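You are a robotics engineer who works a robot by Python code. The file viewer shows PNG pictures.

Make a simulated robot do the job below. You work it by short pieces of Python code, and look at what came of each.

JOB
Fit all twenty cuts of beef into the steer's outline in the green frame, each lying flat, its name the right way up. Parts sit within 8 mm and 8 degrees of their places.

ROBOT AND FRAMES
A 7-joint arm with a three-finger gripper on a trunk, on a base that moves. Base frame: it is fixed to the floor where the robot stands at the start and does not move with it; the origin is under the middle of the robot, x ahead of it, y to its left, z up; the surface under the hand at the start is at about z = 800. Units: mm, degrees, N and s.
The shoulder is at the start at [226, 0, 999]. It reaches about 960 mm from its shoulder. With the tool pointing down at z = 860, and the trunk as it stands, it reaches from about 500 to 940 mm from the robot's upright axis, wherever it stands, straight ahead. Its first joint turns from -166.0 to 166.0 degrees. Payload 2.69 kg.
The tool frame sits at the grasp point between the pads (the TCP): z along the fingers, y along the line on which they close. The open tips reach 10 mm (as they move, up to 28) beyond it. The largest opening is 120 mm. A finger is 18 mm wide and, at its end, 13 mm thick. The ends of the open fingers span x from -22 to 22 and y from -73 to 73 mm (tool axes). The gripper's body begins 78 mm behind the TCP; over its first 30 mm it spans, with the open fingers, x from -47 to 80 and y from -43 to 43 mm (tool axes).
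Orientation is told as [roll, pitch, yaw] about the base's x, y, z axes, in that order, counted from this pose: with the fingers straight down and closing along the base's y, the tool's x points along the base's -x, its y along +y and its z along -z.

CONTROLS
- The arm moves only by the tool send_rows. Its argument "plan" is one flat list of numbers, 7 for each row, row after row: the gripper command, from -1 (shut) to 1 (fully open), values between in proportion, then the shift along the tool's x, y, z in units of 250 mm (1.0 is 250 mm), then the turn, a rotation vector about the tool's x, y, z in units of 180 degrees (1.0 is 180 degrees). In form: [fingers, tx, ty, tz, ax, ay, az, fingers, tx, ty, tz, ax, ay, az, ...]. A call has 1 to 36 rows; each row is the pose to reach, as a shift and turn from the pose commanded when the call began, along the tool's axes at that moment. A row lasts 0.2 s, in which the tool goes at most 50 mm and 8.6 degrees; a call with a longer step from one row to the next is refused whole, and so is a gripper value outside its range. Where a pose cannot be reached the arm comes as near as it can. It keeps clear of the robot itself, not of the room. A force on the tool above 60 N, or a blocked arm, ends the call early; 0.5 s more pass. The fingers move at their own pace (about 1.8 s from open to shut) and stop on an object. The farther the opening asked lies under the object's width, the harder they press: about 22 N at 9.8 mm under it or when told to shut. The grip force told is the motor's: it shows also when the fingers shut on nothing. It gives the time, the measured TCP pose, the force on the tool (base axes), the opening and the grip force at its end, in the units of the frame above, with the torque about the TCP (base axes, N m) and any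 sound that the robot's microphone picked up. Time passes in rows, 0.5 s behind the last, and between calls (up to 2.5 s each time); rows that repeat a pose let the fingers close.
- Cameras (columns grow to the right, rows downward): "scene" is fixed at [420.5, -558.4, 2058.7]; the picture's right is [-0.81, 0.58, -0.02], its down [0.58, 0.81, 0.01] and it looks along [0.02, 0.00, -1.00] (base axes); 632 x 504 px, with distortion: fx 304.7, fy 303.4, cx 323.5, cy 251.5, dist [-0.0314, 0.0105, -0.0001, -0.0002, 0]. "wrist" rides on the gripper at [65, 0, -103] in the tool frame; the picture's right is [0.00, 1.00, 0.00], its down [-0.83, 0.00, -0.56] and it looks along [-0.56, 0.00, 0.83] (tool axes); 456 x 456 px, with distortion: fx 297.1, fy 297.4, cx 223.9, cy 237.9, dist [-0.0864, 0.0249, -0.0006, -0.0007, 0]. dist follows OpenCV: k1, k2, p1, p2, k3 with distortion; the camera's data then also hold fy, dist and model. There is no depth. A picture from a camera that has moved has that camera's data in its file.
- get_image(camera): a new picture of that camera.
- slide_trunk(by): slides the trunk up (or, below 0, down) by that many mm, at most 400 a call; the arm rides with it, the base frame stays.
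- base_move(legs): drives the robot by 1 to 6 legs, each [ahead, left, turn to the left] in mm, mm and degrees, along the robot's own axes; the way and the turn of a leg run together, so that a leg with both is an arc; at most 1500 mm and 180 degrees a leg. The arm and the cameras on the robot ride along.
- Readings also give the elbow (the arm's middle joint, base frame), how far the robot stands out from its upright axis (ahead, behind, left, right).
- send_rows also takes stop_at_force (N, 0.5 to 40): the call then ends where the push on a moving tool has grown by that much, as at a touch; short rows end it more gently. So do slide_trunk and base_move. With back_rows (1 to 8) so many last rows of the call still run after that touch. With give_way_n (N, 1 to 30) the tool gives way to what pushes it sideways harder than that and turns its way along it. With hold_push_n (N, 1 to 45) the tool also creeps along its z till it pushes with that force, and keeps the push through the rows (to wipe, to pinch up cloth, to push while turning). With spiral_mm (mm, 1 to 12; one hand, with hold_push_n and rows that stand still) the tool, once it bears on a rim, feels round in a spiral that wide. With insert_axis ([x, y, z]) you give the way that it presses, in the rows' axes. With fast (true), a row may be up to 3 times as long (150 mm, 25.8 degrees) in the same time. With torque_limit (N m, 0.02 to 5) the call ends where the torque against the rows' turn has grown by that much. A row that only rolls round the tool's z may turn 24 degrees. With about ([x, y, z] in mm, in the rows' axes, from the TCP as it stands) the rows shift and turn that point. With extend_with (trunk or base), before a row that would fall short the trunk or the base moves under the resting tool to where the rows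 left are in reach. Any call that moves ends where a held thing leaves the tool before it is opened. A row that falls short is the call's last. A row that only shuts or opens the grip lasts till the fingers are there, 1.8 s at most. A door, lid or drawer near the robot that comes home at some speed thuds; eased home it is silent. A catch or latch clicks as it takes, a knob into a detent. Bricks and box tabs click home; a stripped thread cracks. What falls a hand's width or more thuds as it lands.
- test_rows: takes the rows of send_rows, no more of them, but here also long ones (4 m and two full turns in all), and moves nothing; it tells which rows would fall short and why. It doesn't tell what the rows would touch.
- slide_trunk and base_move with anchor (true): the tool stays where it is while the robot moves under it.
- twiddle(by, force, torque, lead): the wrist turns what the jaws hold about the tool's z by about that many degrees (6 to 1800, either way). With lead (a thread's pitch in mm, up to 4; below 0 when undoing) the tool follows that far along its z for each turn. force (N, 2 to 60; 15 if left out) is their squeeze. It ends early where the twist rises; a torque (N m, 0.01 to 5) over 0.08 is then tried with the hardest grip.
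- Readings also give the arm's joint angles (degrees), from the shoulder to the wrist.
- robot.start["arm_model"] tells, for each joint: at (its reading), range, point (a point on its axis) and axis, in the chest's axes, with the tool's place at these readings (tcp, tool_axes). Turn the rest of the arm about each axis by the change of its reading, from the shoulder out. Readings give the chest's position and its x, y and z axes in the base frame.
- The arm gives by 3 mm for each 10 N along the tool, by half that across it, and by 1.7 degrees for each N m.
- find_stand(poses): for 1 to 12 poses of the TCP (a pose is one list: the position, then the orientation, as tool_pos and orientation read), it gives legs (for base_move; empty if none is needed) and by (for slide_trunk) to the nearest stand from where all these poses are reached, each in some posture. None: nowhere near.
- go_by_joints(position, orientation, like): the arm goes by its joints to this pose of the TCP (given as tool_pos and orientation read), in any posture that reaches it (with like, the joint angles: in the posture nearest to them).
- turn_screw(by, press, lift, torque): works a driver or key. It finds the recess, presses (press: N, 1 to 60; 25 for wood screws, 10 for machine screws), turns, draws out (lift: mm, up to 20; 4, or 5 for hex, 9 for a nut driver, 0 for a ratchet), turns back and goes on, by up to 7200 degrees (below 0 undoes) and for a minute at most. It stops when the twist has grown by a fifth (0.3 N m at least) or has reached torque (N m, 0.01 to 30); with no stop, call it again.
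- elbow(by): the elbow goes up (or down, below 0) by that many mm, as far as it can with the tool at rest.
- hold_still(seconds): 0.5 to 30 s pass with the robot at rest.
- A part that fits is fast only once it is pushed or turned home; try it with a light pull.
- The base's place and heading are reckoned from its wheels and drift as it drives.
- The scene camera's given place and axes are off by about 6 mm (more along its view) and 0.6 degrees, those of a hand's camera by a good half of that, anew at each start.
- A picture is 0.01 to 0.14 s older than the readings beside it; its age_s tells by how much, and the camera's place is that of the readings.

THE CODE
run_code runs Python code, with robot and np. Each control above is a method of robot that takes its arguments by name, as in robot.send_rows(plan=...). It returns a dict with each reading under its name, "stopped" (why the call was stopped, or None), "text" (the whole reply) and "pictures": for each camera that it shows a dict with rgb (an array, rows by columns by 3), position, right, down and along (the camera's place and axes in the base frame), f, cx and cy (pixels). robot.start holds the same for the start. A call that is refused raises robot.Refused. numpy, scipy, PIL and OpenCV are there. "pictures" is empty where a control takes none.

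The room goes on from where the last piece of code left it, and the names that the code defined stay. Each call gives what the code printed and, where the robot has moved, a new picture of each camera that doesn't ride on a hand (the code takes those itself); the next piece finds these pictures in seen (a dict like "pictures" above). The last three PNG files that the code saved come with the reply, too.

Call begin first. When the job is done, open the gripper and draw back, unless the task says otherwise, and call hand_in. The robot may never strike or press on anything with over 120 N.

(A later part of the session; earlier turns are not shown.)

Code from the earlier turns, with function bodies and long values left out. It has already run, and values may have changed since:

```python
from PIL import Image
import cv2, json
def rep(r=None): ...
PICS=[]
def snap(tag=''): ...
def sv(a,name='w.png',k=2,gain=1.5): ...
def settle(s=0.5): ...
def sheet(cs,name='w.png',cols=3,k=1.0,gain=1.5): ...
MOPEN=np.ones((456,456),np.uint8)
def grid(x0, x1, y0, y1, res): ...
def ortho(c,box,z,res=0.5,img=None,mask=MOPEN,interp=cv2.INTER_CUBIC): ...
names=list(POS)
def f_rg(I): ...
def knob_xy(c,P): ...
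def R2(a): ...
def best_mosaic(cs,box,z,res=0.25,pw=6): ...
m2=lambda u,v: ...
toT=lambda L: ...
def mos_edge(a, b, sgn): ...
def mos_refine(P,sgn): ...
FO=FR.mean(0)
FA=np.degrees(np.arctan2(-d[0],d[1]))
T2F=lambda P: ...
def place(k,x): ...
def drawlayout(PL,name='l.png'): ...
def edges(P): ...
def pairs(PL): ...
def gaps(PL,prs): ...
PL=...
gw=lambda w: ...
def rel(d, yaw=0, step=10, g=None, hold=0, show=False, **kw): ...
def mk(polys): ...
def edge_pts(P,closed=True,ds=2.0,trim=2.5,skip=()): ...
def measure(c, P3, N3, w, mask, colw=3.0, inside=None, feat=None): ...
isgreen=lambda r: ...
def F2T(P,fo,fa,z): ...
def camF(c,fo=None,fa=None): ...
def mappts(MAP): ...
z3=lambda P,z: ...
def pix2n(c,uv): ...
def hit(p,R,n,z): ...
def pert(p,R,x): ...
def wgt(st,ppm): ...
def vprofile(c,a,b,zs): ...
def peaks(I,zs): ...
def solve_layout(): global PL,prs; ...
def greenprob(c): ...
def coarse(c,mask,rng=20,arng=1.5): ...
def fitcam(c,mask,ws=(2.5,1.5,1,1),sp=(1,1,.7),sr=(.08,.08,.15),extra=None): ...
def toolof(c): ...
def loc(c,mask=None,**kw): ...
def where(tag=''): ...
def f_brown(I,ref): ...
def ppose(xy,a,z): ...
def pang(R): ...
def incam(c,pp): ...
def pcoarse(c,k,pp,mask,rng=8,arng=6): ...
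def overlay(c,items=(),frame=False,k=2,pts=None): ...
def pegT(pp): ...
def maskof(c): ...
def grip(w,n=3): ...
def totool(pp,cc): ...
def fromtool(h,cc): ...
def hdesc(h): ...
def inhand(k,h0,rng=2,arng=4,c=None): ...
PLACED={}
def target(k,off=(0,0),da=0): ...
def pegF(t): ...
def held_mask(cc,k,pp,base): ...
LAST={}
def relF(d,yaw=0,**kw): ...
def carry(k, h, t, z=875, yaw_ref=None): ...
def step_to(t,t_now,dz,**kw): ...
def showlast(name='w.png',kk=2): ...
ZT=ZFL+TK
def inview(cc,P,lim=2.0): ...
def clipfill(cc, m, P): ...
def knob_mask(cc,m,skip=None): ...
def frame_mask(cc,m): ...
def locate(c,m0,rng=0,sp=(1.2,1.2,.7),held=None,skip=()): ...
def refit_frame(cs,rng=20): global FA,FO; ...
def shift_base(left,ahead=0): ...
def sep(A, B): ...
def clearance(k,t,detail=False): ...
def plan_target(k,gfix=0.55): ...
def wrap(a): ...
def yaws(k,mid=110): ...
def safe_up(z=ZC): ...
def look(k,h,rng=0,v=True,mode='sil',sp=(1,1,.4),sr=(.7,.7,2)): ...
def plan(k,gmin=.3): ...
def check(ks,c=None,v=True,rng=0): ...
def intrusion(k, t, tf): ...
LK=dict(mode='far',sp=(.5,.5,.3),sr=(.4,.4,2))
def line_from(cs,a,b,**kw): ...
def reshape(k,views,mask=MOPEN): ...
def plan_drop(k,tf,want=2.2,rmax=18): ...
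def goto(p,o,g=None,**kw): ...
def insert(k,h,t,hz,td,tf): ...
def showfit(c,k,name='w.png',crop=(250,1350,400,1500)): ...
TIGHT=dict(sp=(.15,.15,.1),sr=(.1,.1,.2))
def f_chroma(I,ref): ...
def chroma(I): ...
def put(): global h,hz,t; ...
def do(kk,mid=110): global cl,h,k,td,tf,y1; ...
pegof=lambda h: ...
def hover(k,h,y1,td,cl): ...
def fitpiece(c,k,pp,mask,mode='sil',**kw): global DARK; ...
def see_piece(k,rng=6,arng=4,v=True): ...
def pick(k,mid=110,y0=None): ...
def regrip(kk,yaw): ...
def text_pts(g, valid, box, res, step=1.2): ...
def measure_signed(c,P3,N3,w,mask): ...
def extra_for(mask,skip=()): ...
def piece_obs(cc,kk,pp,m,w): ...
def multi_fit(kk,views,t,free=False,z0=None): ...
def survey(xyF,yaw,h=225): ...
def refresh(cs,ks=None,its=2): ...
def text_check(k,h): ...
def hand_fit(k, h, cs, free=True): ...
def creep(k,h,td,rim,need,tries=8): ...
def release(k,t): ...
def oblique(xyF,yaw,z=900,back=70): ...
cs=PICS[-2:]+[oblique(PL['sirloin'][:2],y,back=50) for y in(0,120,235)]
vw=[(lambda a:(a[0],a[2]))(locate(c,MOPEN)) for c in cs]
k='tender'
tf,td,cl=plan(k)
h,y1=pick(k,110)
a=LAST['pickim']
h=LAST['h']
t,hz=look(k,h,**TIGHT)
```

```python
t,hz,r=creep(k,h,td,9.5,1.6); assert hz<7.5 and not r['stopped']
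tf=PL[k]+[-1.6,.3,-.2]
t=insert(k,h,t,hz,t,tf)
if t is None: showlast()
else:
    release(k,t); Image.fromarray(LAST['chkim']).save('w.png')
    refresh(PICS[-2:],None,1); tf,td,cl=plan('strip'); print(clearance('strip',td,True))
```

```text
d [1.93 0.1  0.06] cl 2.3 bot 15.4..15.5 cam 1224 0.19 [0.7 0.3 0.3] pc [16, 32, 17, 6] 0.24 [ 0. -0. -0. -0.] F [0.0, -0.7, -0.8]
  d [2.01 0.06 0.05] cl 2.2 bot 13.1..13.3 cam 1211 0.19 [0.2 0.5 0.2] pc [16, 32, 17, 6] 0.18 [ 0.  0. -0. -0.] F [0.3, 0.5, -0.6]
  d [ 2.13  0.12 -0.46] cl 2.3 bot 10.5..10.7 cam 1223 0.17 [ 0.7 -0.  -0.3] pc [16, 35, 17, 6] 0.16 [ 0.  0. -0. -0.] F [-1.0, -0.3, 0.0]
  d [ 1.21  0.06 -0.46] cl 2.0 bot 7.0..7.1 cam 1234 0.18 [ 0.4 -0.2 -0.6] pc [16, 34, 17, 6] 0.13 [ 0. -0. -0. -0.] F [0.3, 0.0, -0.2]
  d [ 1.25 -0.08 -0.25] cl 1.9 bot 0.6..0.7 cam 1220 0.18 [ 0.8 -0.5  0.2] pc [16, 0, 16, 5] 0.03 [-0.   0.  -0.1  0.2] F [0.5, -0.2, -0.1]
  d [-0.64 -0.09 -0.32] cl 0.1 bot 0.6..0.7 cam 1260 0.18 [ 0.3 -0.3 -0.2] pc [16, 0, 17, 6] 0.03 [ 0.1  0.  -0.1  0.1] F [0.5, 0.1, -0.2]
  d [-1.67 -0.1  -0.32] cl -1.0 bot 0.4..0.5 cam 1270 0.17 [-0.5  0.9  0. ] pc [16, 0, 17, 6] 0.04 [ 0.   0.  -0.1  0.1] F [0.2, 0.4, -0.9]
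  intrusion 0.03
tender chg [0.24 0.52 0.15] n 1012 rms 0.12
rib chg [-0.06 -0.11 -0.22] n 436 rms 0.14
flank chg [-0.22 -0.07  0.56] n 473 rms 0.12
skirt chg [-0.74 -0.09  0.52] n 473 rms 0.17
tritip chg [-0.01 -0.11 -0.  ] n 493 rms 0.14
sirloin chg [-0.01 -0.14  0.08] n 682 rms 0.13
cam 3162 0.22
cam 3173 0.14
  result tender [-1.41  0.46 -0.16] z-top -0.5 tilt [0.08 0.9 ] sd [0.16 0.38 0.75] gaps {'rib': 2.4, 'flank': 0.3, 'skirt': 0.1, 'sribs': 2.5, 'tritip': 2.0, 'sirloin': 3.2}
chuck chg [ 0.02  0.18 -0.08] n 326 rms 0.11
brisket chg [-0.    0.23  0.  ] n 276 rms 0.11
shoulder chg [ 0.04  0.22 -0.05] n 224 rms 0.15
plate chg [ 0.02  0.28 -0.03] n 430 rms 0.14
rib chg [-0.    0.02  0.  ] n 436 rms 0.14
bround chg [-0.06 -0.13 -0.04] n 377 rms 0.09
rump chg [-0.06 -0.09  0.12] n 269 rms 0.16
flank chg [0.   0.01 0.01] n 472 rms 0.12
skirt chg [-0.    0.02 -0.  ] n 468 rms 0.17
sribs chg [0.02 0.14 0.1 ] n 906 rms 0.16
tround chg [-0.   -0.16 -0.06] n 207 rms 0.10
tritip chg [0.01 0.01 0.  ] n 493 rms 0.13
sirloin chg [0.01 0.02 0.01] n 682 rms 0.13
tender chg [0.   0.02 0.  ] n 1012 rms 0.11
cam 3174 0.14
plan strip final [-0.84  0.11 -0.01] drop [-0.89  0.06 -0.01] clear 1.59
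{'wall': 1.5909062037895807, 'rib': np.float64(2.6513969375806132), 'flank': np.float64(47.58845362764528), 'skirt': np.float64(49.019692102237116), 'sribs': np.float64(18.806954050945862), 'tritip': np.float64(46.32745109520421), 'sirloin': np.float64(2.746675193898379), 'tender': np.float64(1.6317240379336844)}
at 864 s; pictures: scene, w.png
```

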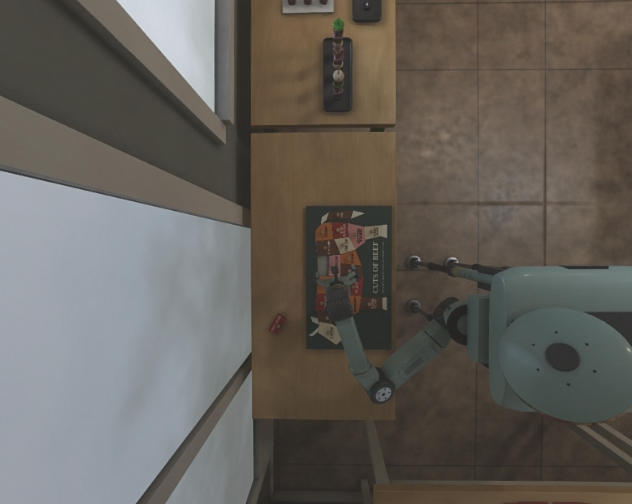

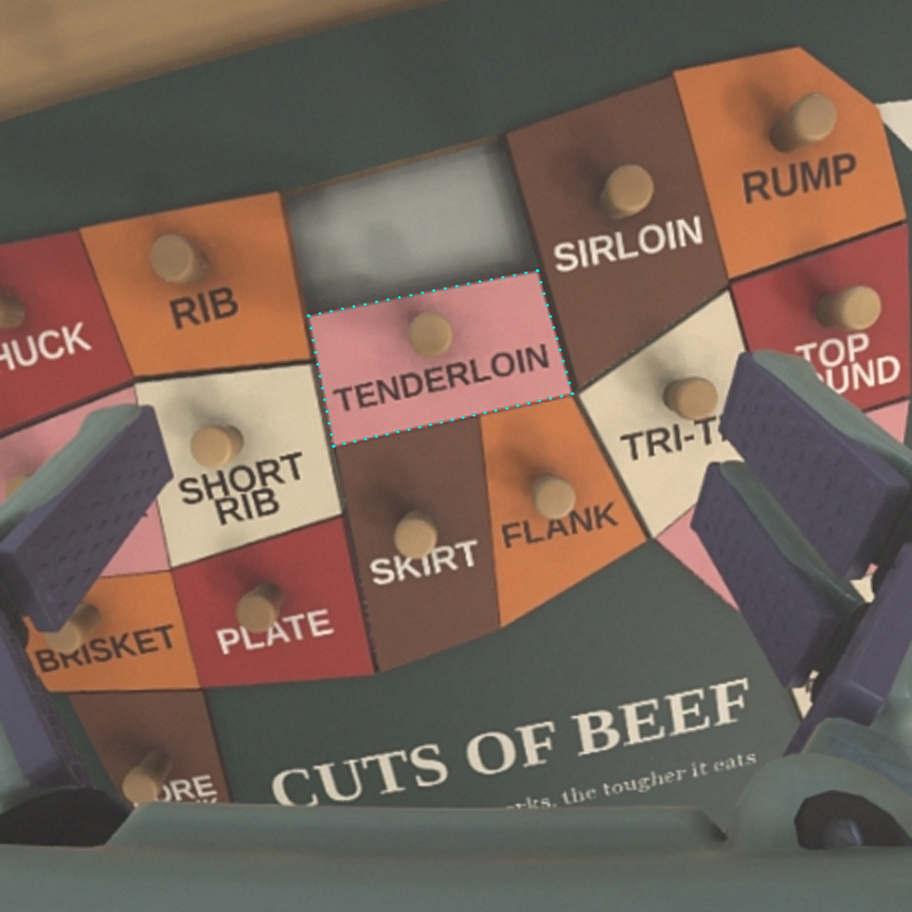

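```python
_locate=locate
def locate(c,m0,rng=0,**kw):
    a=_locate(c,m0,0,**kw)
    if rng and a[1]['rms']>.22:
        b=_locate(c,m0,rng,**kw)
        if b[1]['rms']<a[1]['rms']: a=b
    return a
k='strip'; tf,td,cl=plan(k)
h,y1=pick(k,165); a=LAST['pickim']
h,t,hz=hover(k,h,y1,td,cl); print(hdesc(h)); text_check(k,h); hn=hand_fit(k,h,[c for c in PICS if c['tag'] in('hand'+k,'look'+k)][:4])
sheet([a,overlay(LAST['cc'],[(k,LAST['pp'])],k=3)[150:1050,250:1150]],cols=2,k=.8,gain=1)
```

```text
plan strip final [-0.84  0.11 -0.01] drop [-0.89  0.06 -0.01] clear 1.59
pick strip yaws 240 90 [-33.4, 104.5, 88.0, 53.4, 79.7, 100.5, -82.6]
  strip peg-tcp [ -0.08   2.47 -86.  ] moved [-1.3  0.8 -0.7] 0.2 n [48, 19, 23, 26] 0.12 top
  strip peg-tcp [ -0.05   1.01 -30.9 ] moved [ 0.2 -0.2 -1. ] -0.0 n [20, 18, 9, 27] 0.09 sil
  width 13.6 21.6 [-0.4, 0.1, 0.7]
  in hand peg [ 0.4   0.8  30.39] ang -86.13 tilt(x,y) [-0.2   0.06] [12, 7, 12, 27] 0.03 turn 4.5
  d [-0.76 -1.35  0.08] cl 1.4 bot 45.6..45.9 cam 1354 0.13 [1.3 0.8 0. ] pc [16, 7, 18, 26] 0.06 [-0.1 -0.  -0.   0.1] F [0.4, 0.2, 0.0]
  d [-1.63  1.06  0.22] cl 0.7 bot 33.8..34.2 cam 1255 0.13 [ 1.3 -0.8  0.3] pc [15, 7, 18, 26] 0.06 [-0.1 -0.   0.   0.1] F [0.9, -0.1, -0.8]
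  d [-0.34 -1.05 -0.3 ] cl 0.9 bot 16.8..17.0 cam 1169 0.14 [ 0.8 -0.7 -0.3] pc [16, 7, 18, 27] 0.07 [ 0.  -0.1  0.  -0. ] F [-0.1, -0.5, 0.1]
  d [-1.45  0.79 -0.27] cl 1.2 bot 12.8..12.9 cam 1141 0.13 [ 1.  -0.3 -0.1] pc [15, 8, 17, 27] 0.08 [ 0.  -0.1  0.   0. ] F [-0.2, 1.3, -0.5]
peg [ 0.4   0.88 30.4 ] ang -86.00 tilt(x,y) [-0.15  0.1 ]
  text offset [0.1  0.17] 60
  free fit peg [ 0.33  0.69 30.5 ] ang -86.20 tilt(x,y) [-0.15 -1.15] n 350 rms 0.06 sd [0.1  0.17 0.26 1.03 0.27 0.34]
at 885 s; pictures: scene, w.png
```

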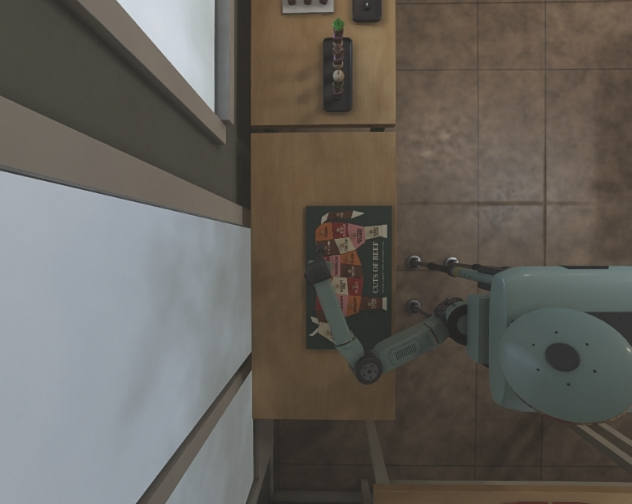

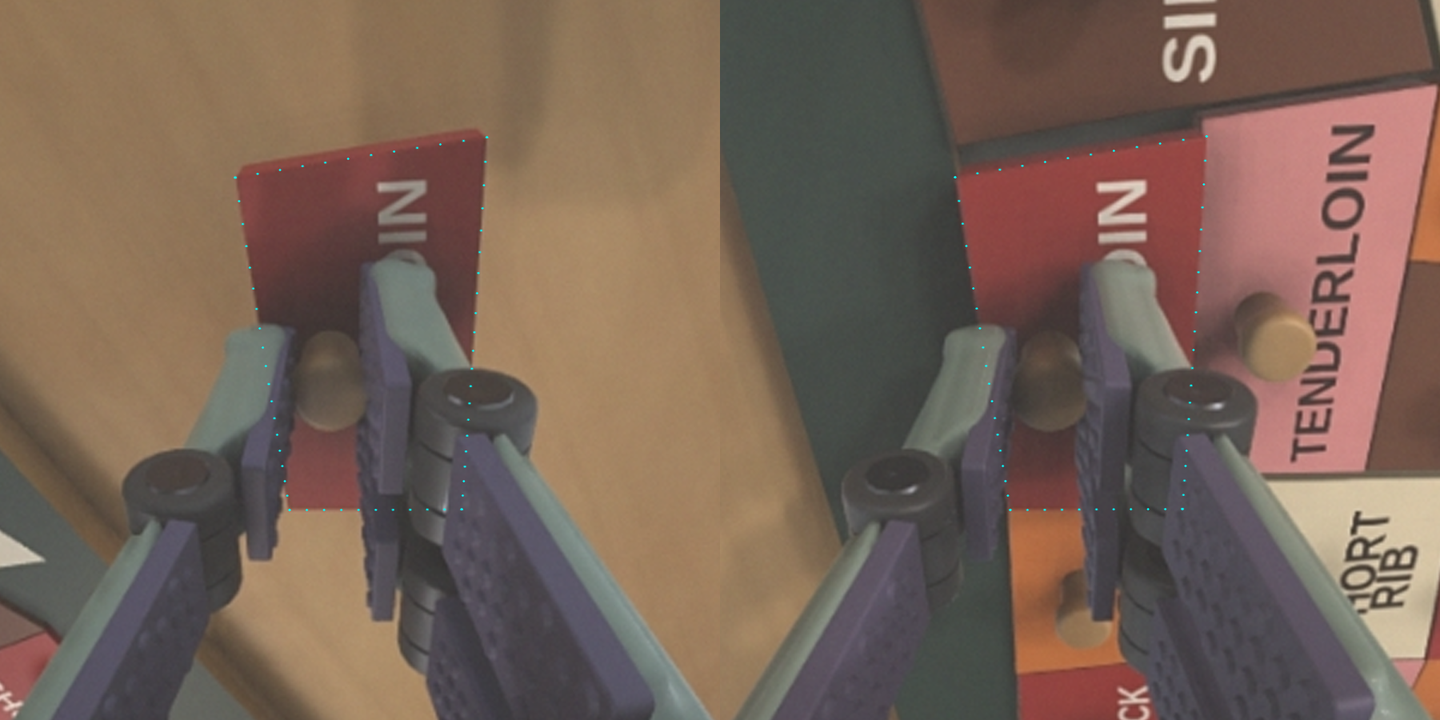

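```python
td=PL[k]+[-.7,0,-.1]
t,hz,r=creep(k,h,td,9.5,1.15); text_check(k,h); hq=hand_fit(k,h,PICS[-1:])
assert hz<7.5 and not r['stopped'] and np.abs(pegof(hq)-pegof(h))[:2].max()<.7
r=step_to(t+(td-t)*.5,t,.4-LAST['bot'].min(),step=.6,stop_at_force=3,hold=1); t,hz=look(k,h,**LK)
if hz>1.6: r=rel([0,0,.5-hz],step=.5,stop_at_force=3,hold=1); t,hz=look(k,h,**LK)
assert hz<2.5
release(k,t); Image.fromarray(LAST['chkim']).save('w.png')
```

```text
d [-1.45  0.86 -0.28] cl 1.2 bot 12.8..12.9 cam 1139 0.13 [ 1.  -0.3 -0.1] pc [16, 8, 18, 27] 0.09 [ 0. -0. -0.  0.] F [-0.2, 1.3, -0.5]
  d [-0.35 -0.13  0.23] cl 0.9 bot 10.1..10.3 cam 1059 0.14 [0.3 0.3 0.2] pc [15, 8, 18, 27] 0.08 [ 0. -0. -0.  0.] F [-0.3, -0.2, -0.7]
  d [-0.32 -0.16  0.24] cl 0.9 bot 10.2..10.4 cam 1059 0.13 [0.3 0.3 0.1] pc [16, 8, 18, 27] 0.09 [ 0. -0. -0.  0.] F [-1.1, 0.1, -0.4]
  d [-1.34 -0.09 -0.28] cl 1.4 bot 10.1..10.3 cam 1076 0.14 [ 0.6  0.4 -0.1] pc [16, 8, 18, 27] 0.08 [ 0. -0. -0. -0.] F [-0.2, 1.1, -0.7]
  d [-0.24 -0.04 -0.3 ] cl 0.7 bot 6.5..6.7 cam 1036 0.14 [ 0.9 -0.5 -0.3] pc [16, 8, 18, 26] 0.08 [ 0. -0. -0. -0.] F [-0.5, 0.0, -0.6]
  text offset [0.1  0.18] 60
  free fit peg [ 0.29  0.69 30.54] ang -86.23 tilt(x,y) [-0.18 -0.86] n 90 rms 0.05 sd [0.19 0.3  0.48 1.74 0.51 0.61]
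  d [-0.96  0.07 -0.42] cl 1.4 bot 0.4..0.6 cam 1020 0.14 [ 0.8 -0.4 -0.1] pc [16, 7, 17, 0] 0.04 [ 0.1  0.  -0.  -0.1] F [0.3, -0.3, 0.4]
strip chg [ 0.15 -0.06 -0.42] n 842 rms 0.09
rib chg [-0.    0.05  0.  ] n 413 rms 0.12
sirloin chg [-0.09  0.02 -0.1 ] n 670 rms 0.12
tender chg [-0.03  0.03  0.04] n 905 rms 0.11
cam 2483 0.14
cam 2485 0.12
  result strip [-0.8   0.02 -0.85] z-top -0.6 tilt [-0.8   0.71] sd [0.19 0.49 0.91] gaps {'wall': 0.9, 'rib': 2.4, 'sirloin': 2.5, 'tender': 1.6}
at 901 s; pictures: scene, w.png
```

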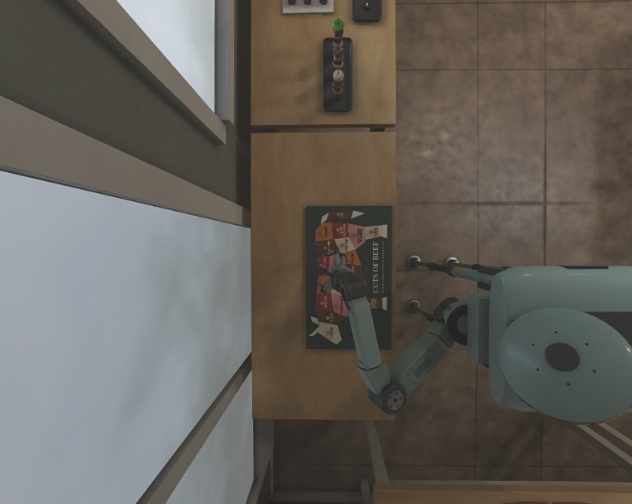

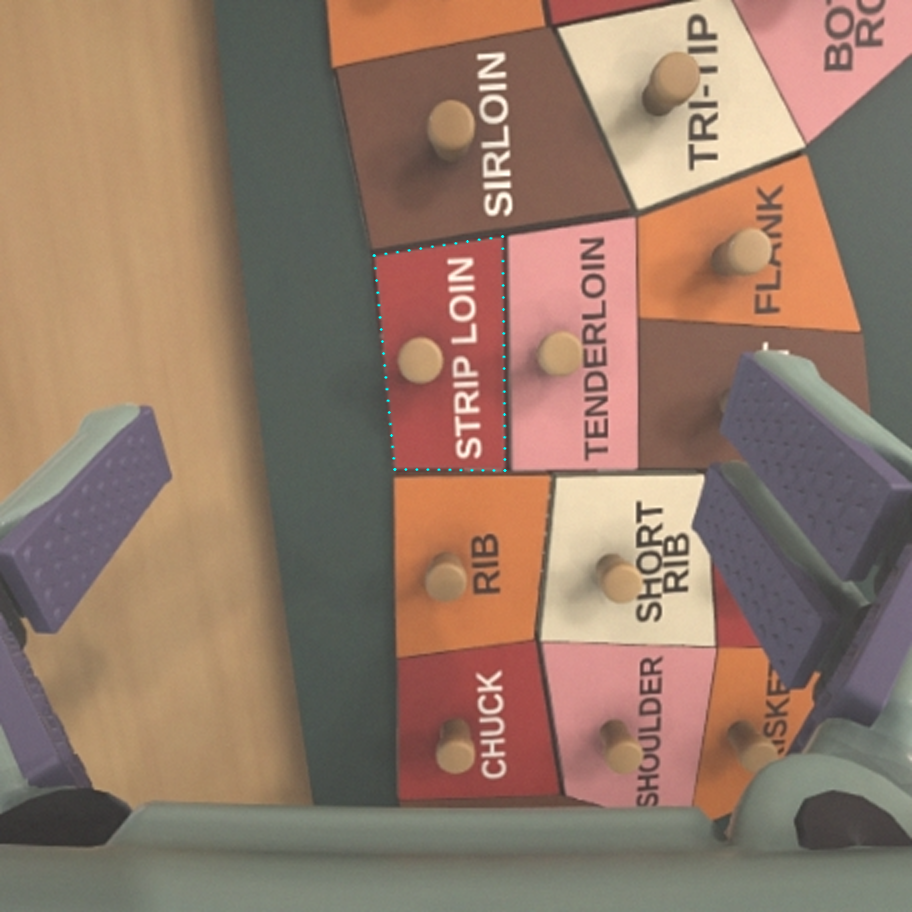

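```python
cs=[]
for xy,yaw in[((60,190),170),((60,190),30),((40,90),90),((40,70),180),((20,-40),180),((40,-40),20),((40,-150),0),((30,-200),90),((30,-200),175),((-60,-190),100),((-60,-180),170),((-50,100),170),((-60,100),60)]:
    try: cs.append(oblique(np.array(xy,float),yaw,z=925,back=10))
    except RuntimeError as e: print(xy,yaw,str(e)[:80])
vw=[(lambda a:(a[0],a[2]))(locate(c,MOPEN,rng=4)) for c in cs]
for kk in names:
    f=multi_fit(kk,vw,PLACED[kk],True); d=f['t']-PL[kk]
    print('%-9s off %.1f mm  turn %+.1f deg  height %+.1f  tilt %.1f  views %d rms %.2f'%(kk,np.hypot(*d[:2]),f['t'][2],f['z']-ZT,np.hypot(*f['tilt']),f['nv'],f['rms']))
A=0;W=1e-30; box=(-185,185,-305,305)
for cc,m in vw:
    o,ok,d=ortho(cc,box,ZT,.42); X,Y=grid(*box,.42); lat=np.hypot(X-cc['position'][0],Y-cc['position'][1]); w=cv2.erode(ok.astype(np.uint8),np.ones((7,7)))*np.exp(-lat/9); A=A+o*w[...,None]; W=W+w
sv((A/W[...,None]).clip(0,255).astype(np.uint8),'final.png',1,1.6)
```

```text
err 3.8 0.4 t 910.5 T [631.02 -19.09 927.4 ] ori [ 0.1 -0.3 89.8] F [-0.4, -0.1, 0.1] w 119.8 0.0 q [-56.2, 112.7, 73.5, 114.2, 62.6, 94.8, 26.3] stop None
err 3.0 0.4 t 923.8 T [ 616.11 -245.48  927.6 ] ori [-0.1 -0.3 -0.3] F [0.3, 0.4, -0.2] w 119.8 0.1 q [-17.8, 105.9, 74.7, 100.0, 71.5, 101.5, 92.4] stop None
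err 3.2 0.1 t 936.6 T [ 536.06 -272.68  924.7 ] ori [  0.1  -0.1 170. ] F [0.8, -1.0, -0.1] w 119.8 0.1 q [-15.3, 112.5, 76.6, 108.6, 64.2, 94.7, -88.6] stop None
err 3.8 0.1 t 939.1 T [551.32   4.5  928.3 ] ori [  0.1  -0.1 170. ] F [-0.6, 0.0, 0.0] w 119.8 0.1 q [-64.0, 105.4, 63.1, 128.3, 60.9, 100.3, -62.2] stop None
err 3.8 0.2 t 943.0 T [527.54  -3.81 921.6 ] ori [-0.  -0.2 60. ] F [-0.2, -0.8, -0.1] w 119.8 0.0 q [-63.3, 104.0, 61.2, 132.4, 60.0, 100.7, 43.0] stop None
flank     off 0.9 mm  turn -0.3 deg  height -0.1  tilt 1.0  views 6 rms 0.14
hshank    off 0.2 mm  turn -0.6 deg  height +0.2  tilt 1.0  views 5 rms 0.18
rib       off 1.5 mm  turn +0.2 deg  height +0.0  tilt 0.7  views 7 rms 0.12
rump      off 0.5 mm  turn -0.7 deg  height +0.2  tilt 0.3  views 6 rms 0.13
shoulder  off 1.5 mm  turn +0.1 deg  height +0.1  tilt 0.2  views 8 rms 0.14
fshank    off 0.5 mm  turn -0.3 deg  height +0.2  tilt 0.5  views 5 rms 0.14
skirt     off 0.8 mm  turn -0.6 deg  height +0.1  tilt 0.6  views 10 rms 0.13
brisket   off 0.7 mm  turn +0.0 deg  height +0.0  tilt 0.6  views 7 rms 0.13
plate     off 1.6 mm  turn +0.2 deg  height -0.2  tilt 1.1  views 6 rms 0.15
bround    off 1.0 mm  turn -0.3 deg  height +0.2  tilt 0.3  views 7 rms 0.11
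tender    off 1.5 mm  turn -0.2 deg  height -0.0  tilt 0.8  views 7 rms 0.12
sirloin   off 1.7 mm  turn -0.2 deg  height +0.1  tilt 0.3  views 6 rms 0.12
strip     off 0.7 mm  turn -1.0 deg  height -0.0  tilt 0.7  views 6 rms 0.10
tround    off 0.8 mm  turn -0.2 deg  height -0.1  tilt 0.8  views 7 rms 0.13
neck      off 0.8 mm  turn +0.0 deg  height +0.1  tilt 0.7  views 6 rms 0.15
tritip    off 1.8 mm  turn -0.6 deg  height -0.1  tilt 0.3  views 8 rms 0.14
sribs     off 1.9 mm  turn +0.5 deg  height +0.1  tilt 0.2  views 10 rms 0.13
cheek     off 0.2 mm  turn -0.5 deg  height +0.0  tilt 0.3  views 5 rms 0.12
chuck     off 0.5 mm  turn +0.0 deg  height +0.0  tilt 0.4  views 7 rms 0.11
tail      off 0.5 mm  turn -0.6 deg  height +0.1  tilt 0.1  views 5 rms 0.21
at 943 s; pictures: scene, final.png
```

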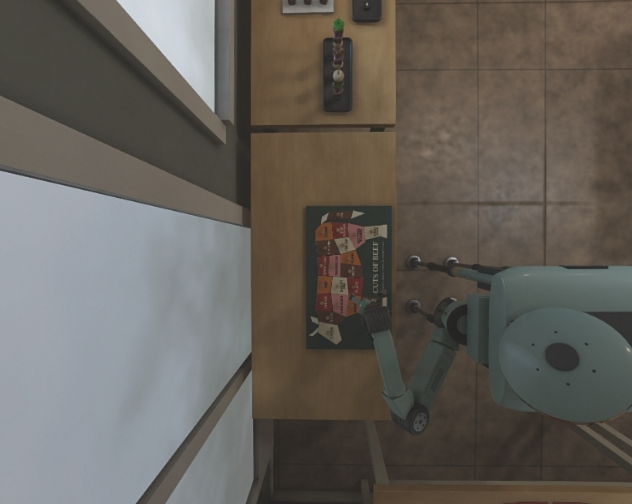

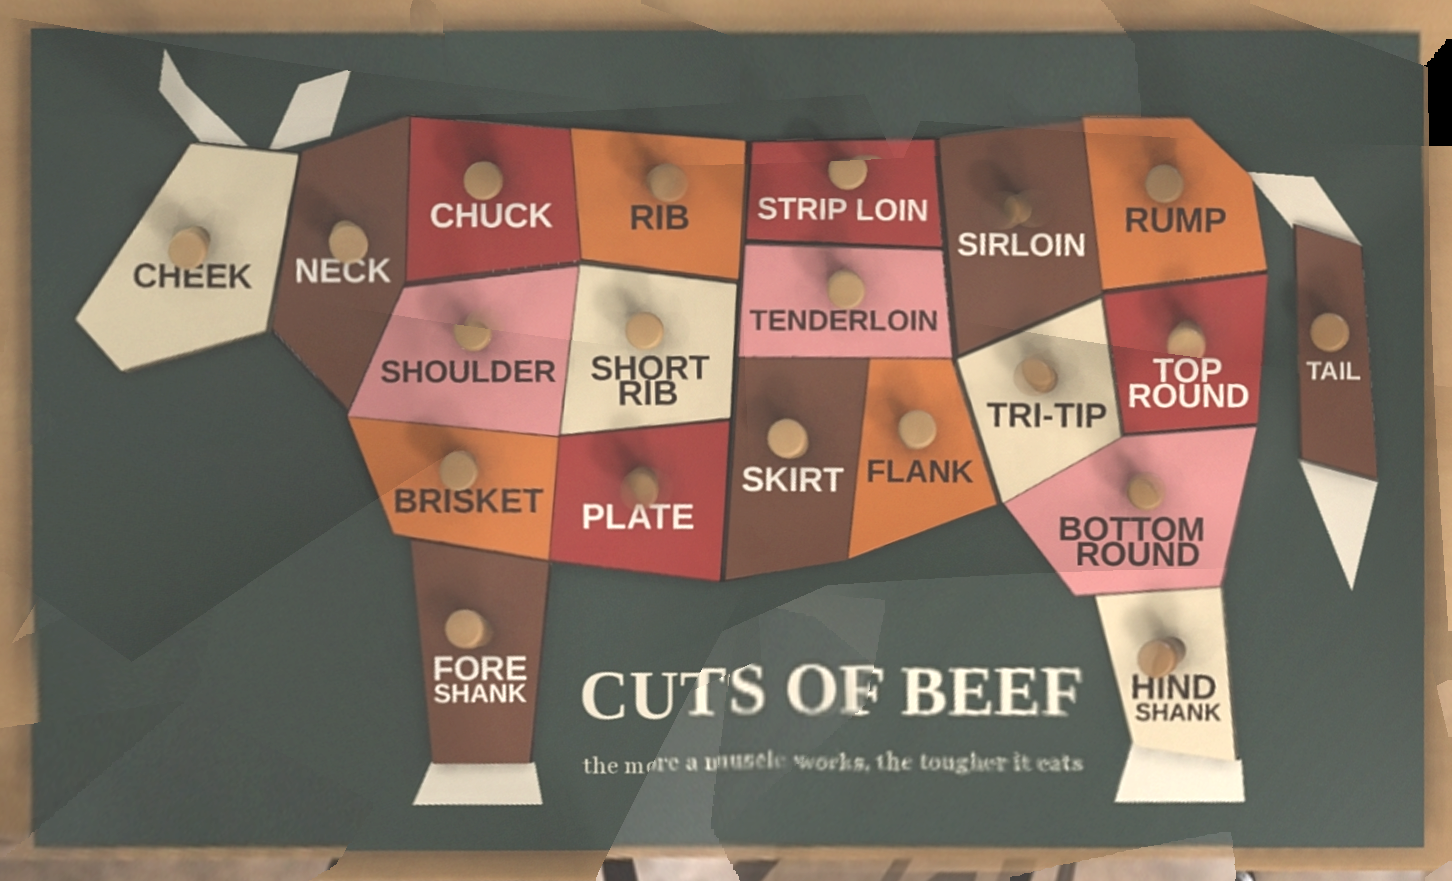

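```python
goto([560,60,1020],[0,0,60],g=1); goto([540,330,1040],[0,0,60],hold=2); settle(1); rep()
s=robot.get_image(camera='scene')['pictures']['scene']; sv(s['rgb'][0:450,230:430],'s.png',3,1.5)
```

```text
err 4.0 0.2 t 946.6 T [ 541.04  333.83 1039.7 ] ori [-0.1  0.1 59.9] F [0.3, 0.5, 0.1] w 119.8 0.1 q [-99.0, 111.8, 61.2, 97.7, 62.2, 113.1, 108.4] stop None
t 947.6 T [ 541.19  333.45 1039.7 ] ori [-0.1  0.  59.9] F [1.1, 0.3, -0.5] w 119.8 0.1 q [-99.0, 111.8, 61.2, 97.8, 62.2, 113.1, 108.4] stop None
at 948 s; pictures: scene, s.png
```

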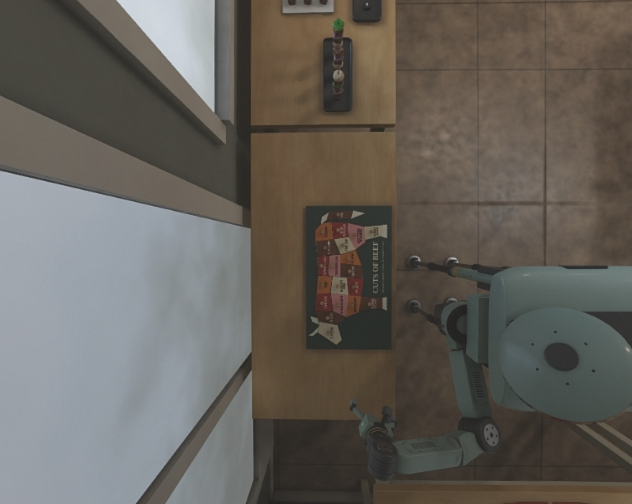

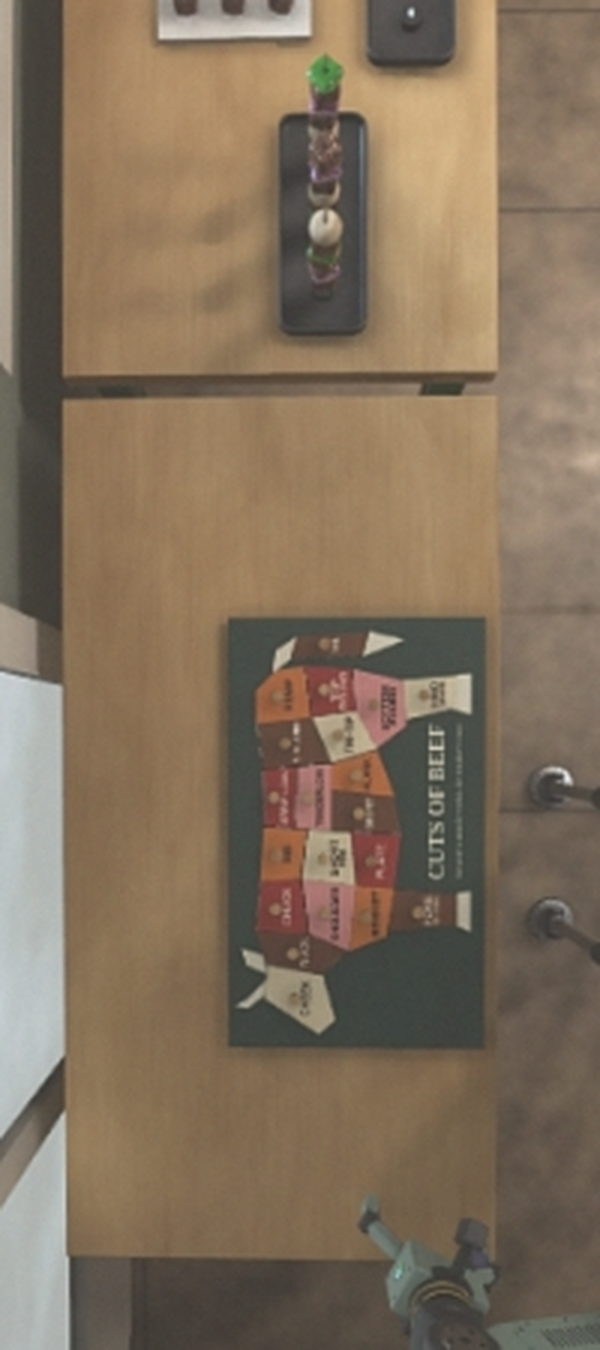

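Request:
hand_in()

```text
Handed in.
```

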